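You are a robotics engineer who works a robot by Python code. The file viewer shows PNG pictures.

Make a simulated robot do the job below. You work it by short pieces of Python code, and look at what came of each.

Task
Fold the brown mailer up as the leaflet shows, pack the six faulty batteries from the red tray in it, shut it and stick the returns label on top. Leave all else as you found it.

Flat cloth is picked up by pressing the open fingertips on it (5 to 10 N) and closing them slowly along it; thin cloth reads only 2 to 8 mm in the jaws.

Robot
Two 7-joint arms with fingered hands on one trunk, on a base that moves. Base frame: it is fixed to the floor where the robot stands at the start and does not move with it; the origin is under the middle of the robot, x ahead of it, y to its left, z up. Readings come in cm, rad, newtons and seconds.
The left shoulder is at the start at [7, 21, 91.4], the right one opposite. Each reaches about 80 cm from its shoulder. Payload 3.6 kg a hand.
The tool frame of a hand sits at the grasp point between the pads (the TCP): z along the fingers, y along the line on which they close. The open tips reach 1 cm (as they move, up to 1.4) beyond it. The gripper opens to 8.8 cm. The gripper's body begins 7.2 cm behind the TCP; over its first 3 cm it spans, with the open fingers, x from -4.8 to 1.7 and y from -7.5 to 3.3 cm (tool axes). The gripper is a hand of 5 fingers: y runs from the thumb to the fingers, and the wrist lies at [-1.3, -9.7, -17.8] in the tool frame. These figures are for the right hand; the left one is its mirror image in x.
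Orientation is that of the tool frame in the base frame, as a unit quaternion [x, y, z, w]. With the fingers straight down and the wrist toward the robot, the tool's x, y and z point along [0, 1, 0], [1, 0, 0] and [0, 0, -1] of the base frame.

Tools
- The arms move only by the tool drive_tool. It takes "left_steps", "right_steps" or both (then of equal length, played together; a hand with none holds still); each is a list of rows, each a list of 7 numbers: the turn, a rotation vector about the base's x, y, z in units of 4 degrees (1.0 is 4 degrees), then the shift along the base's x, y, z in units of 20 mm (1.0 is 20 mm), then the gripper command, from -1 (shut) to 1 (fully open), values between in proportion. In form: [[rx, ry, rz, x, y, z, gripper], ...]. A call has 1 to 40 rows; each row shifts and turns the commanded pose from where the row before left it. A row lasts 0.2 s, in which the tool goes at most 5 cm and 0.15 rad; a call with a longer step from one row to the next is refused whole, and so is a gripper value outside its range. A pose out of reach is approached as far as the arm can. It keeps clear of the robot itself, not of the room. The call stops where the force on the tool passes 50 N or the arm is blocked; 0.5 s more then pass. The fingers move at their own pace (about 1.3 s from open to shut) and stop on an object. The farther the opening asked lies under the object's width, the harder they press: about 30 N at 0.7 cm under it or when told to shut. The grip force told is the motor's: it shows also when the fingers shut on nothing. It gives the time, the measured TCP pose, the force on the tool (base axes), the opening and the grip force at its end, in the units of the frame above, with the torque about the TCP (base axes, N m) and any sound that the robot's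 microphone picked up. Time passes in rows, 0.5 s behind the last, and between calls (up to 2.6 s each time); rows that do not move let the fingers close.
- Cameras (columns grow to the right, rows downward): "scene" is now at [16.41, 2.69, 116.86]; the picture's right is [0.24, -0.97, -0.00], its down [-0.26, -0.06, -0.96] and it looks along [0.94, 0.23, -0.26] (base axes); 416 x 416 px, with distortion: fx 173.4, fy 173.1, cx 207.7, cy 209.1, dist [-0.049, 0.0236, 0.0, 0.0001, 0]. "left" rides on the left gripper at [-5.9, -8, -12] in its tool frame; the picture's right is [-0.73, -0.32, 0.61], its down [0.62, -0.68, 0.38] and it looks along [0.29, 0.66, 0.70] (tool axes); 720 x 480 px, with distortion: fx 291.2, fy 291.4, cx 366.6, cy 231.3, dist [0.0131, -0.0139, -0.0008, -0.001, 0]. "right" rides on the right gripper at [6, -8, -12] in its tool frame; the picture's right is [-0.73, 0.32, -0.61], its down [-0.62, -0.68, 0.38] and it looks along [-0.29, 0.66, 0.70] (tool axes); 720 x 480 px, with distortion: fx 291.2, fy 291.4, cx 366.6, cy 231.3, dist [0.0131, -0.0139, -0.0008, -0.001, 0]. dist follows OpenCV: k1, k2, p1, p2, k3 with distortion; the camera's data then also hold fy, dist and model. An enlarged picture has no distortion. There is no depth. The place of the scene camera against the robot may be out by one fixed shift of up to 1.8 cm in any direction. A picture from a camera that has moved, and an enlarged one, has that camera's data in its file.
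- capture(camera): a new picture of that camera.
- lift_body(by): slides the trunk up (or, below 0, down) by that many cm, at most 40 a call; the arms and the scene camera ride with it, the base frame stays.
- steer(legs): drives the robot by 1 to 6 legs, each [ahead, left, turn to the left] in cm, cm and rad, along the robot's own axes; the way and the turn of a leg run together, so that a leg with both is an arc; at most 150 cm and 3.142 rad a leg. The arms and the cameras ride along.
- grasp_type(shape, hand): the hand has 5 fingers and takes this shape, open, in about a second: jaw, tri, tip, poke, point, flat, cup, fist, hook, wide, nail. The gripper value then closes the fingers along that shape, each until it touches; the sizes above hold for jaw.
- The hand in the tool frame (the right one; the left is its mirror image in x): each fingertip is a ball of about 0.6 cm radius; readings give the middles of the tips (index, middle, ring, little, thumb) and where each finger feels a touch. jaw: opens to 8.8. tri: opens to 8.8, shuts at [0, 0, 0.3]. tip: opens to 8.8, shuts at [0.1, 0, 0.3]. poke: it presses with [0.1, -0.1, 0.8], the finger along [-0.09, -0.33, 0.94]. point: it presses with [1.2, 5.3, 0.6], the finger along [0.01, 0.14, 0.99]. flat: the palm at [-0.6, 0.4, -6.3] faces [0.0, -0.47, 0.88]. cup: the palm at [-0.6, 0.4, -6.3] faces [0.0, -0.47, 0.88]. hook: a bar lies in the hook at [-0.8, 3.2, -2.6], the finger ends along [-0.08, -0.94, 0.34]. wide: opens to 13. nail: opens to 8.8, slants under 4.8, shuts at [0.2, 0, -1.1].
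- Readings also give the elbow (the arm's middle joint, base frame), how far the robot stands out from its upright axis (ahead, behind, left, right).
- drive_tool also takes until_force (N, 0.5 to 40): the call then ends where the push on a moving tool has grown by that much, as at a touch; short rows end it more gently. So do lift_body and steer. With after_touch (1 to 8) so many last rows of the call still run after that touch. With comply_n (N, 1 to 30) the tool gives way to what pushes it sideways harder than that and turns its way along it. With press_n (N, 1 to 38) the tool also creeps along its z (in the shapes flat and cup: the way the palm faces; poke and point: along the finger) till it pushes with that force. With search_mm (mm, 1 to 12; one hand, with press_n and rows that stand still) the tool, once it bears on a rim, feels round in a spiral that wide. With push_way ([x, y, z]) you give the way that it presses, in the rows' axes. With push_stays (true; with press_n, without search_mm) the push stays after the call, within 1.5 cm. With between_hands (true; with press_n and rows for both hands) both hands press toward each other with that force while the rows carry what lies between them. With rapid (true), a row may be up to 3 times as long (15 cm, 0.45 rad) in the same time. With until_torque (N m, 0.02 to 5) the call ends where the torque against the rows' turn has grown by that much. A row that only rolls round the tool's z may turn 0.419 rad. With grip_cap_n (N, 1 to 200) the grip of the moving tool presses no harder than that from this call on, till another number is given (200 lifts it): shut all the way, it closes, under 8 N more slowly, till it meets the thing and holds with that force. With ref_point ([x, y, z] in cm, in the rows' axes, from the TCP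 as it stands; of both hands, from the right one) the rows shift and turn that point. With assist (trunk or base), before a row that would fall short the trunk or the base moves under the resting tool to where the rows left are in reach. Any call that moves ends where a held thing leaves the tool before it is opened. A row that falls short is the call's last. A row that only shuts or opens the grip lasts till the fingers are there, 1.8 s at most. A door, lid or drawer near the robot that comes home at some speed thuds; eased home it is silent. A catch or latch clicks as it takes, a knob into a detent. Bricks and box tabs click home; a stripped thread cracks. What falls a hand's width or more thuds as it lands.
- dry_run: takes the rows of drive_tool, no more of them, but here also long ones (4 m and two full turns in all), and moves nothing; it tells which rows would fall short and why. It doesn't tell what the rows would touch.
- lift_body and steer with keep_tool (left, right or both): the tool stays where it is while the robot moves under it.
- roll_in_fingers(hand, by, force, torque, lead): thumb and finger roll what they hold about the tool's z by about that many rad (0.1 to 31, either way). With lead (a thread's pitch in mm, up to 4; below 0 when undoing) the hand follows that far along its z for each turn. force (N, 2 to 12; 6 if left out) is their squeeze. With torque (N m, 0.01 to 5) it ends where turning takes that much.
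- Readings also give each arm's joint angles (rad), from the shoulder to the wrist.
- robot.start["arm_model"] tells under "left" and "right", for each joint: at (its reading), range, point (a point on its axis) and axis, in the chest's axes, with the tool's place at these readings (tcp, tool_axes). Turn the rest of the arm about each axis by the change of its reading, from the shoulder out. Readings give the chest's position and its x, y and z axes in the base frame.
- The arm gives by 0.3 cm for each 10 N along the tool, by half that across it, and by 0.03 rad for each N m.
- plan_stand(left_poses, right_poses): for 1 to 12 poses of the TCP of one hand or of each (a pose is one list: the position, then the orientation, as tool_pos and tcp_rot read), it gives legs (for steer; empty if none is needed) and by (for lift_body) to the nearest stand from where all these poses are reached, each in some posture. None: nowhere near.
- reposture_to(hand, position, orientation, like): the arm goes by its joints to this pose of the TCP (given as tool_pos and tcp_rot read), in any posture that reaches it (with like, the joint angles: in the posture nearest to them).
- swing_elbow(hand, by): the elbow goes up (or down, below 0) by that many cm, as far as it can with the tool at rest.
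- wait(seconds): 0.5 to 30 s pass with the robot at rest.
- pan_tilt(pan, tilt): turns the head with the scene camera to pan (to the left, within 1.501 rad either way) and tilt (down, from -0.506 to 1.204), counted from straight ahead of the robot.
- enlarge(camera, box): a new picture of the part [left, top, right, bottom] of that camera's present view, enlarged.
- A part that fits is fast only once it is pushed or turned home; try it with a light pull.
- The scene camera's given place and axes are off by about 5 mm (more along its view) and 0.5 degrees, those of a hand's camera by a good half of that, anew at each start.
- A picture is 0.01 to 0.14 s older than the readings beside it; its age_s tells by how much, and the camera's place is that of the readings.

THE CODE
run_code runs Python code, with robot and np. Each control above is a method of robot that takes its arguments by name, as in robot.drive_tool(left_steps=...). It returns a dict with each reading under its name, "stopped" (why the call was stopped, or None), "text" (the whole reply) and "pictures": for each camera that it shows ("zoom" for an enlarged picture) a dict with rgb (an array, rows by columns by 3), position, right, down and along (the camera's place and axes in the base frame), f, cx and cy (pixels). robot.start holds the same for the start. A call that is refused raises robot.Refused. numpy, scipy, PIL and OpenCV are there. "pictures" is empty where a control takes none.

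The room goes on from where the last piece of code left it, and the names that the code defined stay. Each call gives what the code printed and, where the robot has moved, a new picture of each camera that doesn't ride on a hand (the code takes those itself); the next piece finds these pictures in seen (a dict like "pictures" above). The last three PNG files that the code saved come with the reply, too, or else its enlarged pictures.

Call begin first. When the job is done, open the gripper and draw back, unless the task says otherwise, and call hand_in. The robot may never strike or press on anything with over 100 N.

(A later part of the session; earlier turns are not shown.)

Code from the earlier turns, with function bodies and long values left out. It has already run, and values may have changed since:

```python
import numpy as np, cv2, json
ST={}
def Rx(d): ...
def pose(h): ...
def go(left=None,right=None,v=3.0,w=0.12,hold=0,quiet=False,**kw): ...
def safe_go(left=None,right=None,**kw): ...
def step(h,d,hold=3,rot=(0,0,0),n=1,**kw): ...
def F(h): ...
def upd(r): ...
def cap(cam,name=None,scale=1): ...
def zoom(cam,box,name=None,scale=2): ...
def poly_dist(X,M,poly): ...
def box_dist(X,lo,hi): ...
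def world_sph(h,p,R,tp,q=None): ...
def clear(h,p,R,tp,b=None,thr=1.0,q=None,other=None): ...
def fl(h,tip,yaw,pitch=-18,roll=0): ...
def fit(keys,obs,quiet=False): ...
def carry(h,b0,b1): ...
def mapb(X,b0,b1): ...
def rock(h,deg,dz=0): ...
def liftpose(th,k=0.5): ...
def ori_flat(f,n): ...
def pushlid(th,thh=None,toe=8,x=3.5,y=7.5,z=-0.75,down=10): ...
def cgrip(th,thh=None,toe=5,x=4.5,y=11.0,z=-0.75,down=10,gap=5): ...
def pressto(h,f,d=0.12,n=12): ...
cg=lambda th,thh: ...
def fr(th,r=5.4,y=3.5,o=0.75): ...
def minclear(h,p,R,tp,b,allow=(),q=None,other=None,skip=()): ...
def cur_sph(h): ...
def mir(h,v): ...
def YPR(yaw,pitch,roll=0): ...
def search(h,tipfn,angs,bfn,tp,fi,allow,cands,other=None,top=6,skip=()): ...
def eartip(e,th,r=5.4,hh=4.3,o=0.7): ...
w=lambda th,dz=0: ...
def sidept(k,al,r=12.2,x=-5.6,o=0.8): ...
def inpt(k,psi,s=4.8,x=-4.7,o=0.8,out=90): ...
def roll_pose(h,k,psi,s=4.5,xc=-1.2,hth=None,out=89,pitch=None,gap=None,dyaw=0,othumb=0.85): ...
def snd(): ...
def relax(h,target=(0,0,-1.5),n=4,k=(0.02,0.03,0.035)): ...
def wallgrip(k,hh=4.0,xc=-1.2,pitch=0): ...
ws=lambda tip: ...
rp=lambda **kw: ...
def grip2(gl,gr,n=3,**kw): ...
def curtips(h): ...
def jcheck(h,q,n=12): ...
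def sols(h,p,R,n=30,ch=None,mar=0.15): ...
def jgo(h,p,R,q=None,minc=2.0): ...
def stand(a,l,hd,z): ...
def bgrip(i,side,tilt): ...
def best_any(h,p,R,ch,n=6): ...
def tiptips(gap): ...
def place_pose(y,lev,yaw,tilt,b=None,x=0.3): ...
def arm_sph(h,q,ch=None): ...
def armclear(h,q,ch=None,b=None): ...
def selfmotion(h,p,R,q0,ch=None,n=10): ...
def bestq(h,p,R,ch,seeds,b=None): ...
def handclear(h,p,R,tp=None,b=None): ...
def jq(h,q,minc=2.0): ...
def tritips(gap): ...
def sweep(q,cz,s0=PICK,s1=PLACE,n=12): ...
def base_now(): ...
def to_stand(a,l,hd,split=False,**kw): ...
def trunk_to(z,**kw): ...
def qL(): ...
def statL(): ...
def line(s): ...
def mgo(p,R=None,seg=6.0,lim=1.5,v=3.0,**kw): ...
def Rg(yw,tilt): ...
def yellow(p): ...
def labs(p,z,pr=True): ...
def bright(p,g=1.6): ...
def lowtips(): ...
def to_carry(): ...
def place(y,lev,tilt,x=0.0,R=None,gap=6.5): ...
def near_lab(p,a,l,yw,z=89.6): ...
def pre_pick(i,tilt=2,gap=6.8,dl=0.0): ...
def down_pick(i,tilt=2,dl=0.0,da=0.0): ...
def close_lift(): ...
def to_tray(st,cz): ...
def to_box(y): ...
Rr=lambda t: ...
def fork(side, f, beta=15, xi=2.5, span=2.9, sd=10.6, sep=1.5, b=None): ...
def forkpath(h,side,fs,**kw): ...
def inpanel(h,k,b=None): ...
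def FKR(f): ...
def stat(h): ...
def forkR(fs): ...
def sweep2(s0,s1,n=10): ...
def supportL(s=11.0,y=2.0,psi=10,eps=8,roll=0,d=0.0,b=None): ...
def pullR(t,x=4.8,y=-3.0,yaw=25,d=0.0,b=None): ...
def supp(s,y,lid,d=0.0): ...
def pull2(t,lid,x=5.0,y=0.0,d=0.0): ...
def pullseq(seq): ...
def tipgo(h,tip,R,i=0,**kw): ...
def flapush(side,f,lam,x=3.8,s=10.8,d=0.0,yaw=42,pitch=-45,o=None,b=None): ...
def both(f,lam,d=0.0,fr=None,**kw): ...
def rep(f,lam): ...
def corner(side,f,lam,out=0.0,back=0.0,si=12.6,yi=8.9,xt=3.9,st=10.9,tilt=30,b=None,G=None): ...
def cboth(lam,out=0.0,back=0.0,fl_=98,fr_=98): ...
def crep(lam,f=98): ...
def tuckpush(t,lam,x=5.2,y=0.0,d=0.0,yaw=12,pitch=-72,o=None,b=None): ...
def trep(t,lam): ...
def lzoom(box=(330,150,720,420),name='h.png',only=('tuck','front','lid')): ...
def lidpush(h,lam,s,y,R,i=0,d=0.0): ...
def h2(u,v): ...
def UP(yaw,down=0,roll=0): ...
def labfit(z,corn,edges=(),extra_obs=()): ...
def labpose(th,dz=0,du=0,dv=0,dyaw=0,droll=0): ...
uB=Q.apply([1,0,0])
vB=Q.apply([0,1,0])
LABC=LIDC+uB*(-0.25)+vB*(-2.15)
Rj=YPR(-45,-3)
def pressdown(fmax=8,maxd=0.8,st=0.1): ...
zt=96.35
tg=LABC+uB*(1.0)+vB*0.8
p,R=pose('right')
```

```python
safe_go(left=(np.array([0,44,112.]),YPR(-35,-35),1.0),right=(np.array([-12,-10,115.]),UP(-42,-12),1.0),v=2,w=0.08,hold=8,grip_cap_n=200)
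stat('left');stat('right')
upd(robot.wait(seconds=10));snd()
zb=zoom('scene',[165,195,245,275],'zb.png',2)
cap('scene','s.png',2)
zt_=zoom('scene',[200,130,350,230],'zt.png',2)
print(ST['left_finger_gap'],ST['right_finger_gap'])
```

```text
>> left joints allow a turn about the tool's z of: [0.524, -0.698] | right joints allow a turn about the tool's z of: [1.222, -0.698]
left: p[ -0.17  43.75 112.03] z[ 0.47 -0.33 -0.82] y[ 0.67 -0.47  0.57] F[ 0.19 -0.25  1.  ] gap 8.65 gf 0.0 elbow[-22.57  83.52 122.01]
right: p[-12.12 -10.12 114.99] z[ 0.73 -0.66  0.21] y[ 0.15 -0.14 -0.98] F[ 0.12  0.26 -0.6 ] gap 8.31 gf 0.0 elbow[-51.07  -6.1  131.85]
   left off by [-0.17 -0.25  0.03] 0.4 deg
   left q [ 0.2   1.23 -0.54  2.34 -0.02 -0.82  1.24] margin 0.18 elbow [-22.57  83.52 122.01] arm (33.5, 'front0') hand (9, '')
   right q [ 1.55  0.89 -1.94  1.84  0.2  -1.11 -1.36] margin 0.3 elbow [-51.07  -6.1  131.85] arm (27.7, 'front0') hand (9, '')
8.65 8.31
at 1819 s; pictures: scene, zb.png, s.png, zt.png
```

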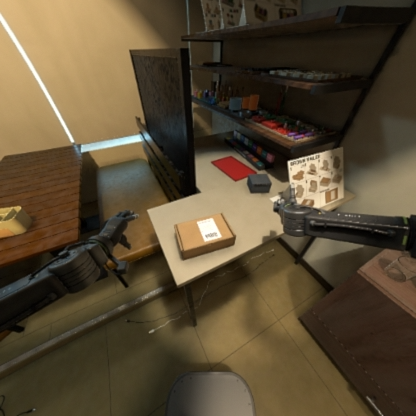

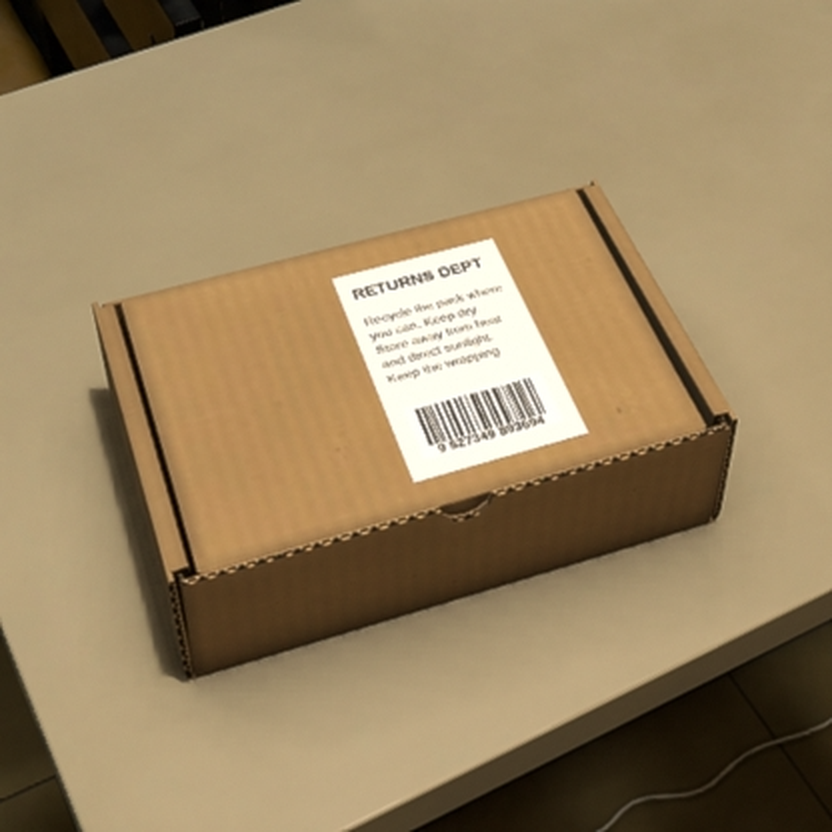

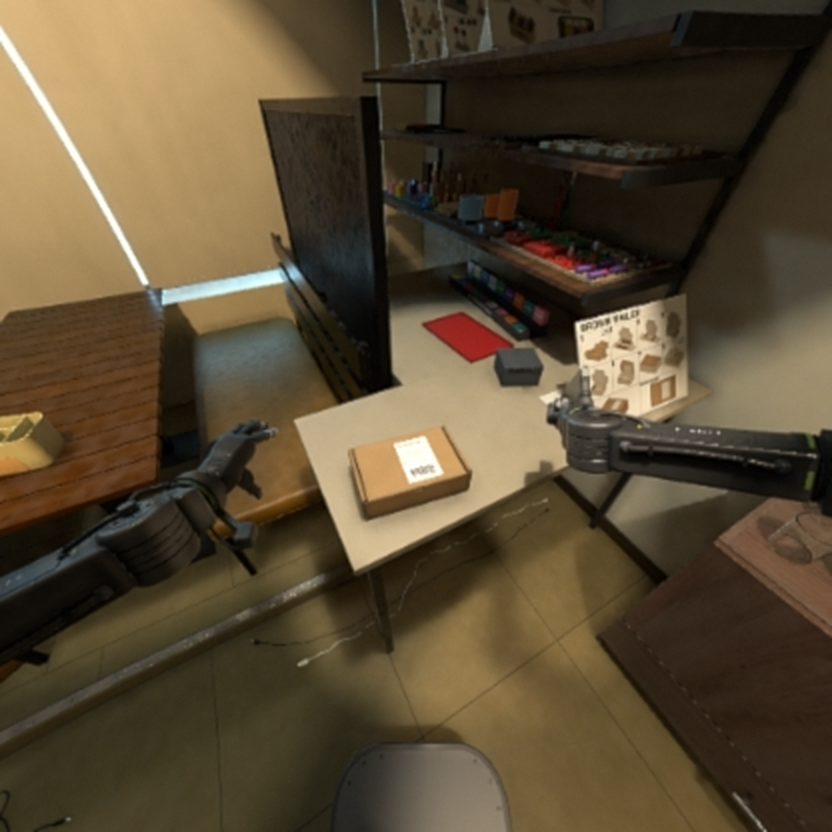

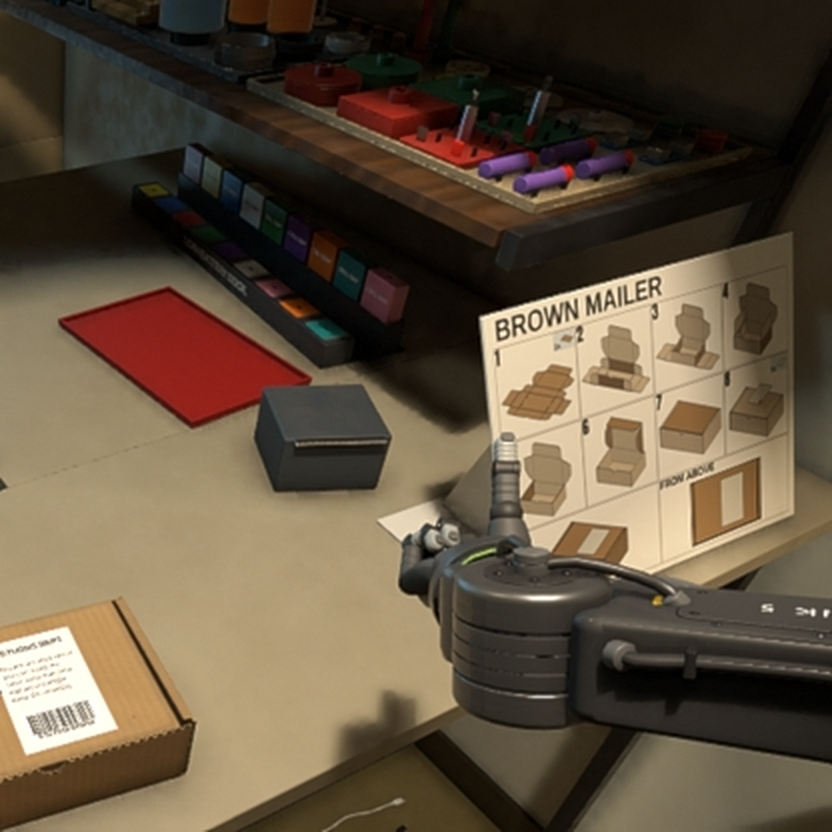

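Request:
hand_in()

```text
Handed in.
```

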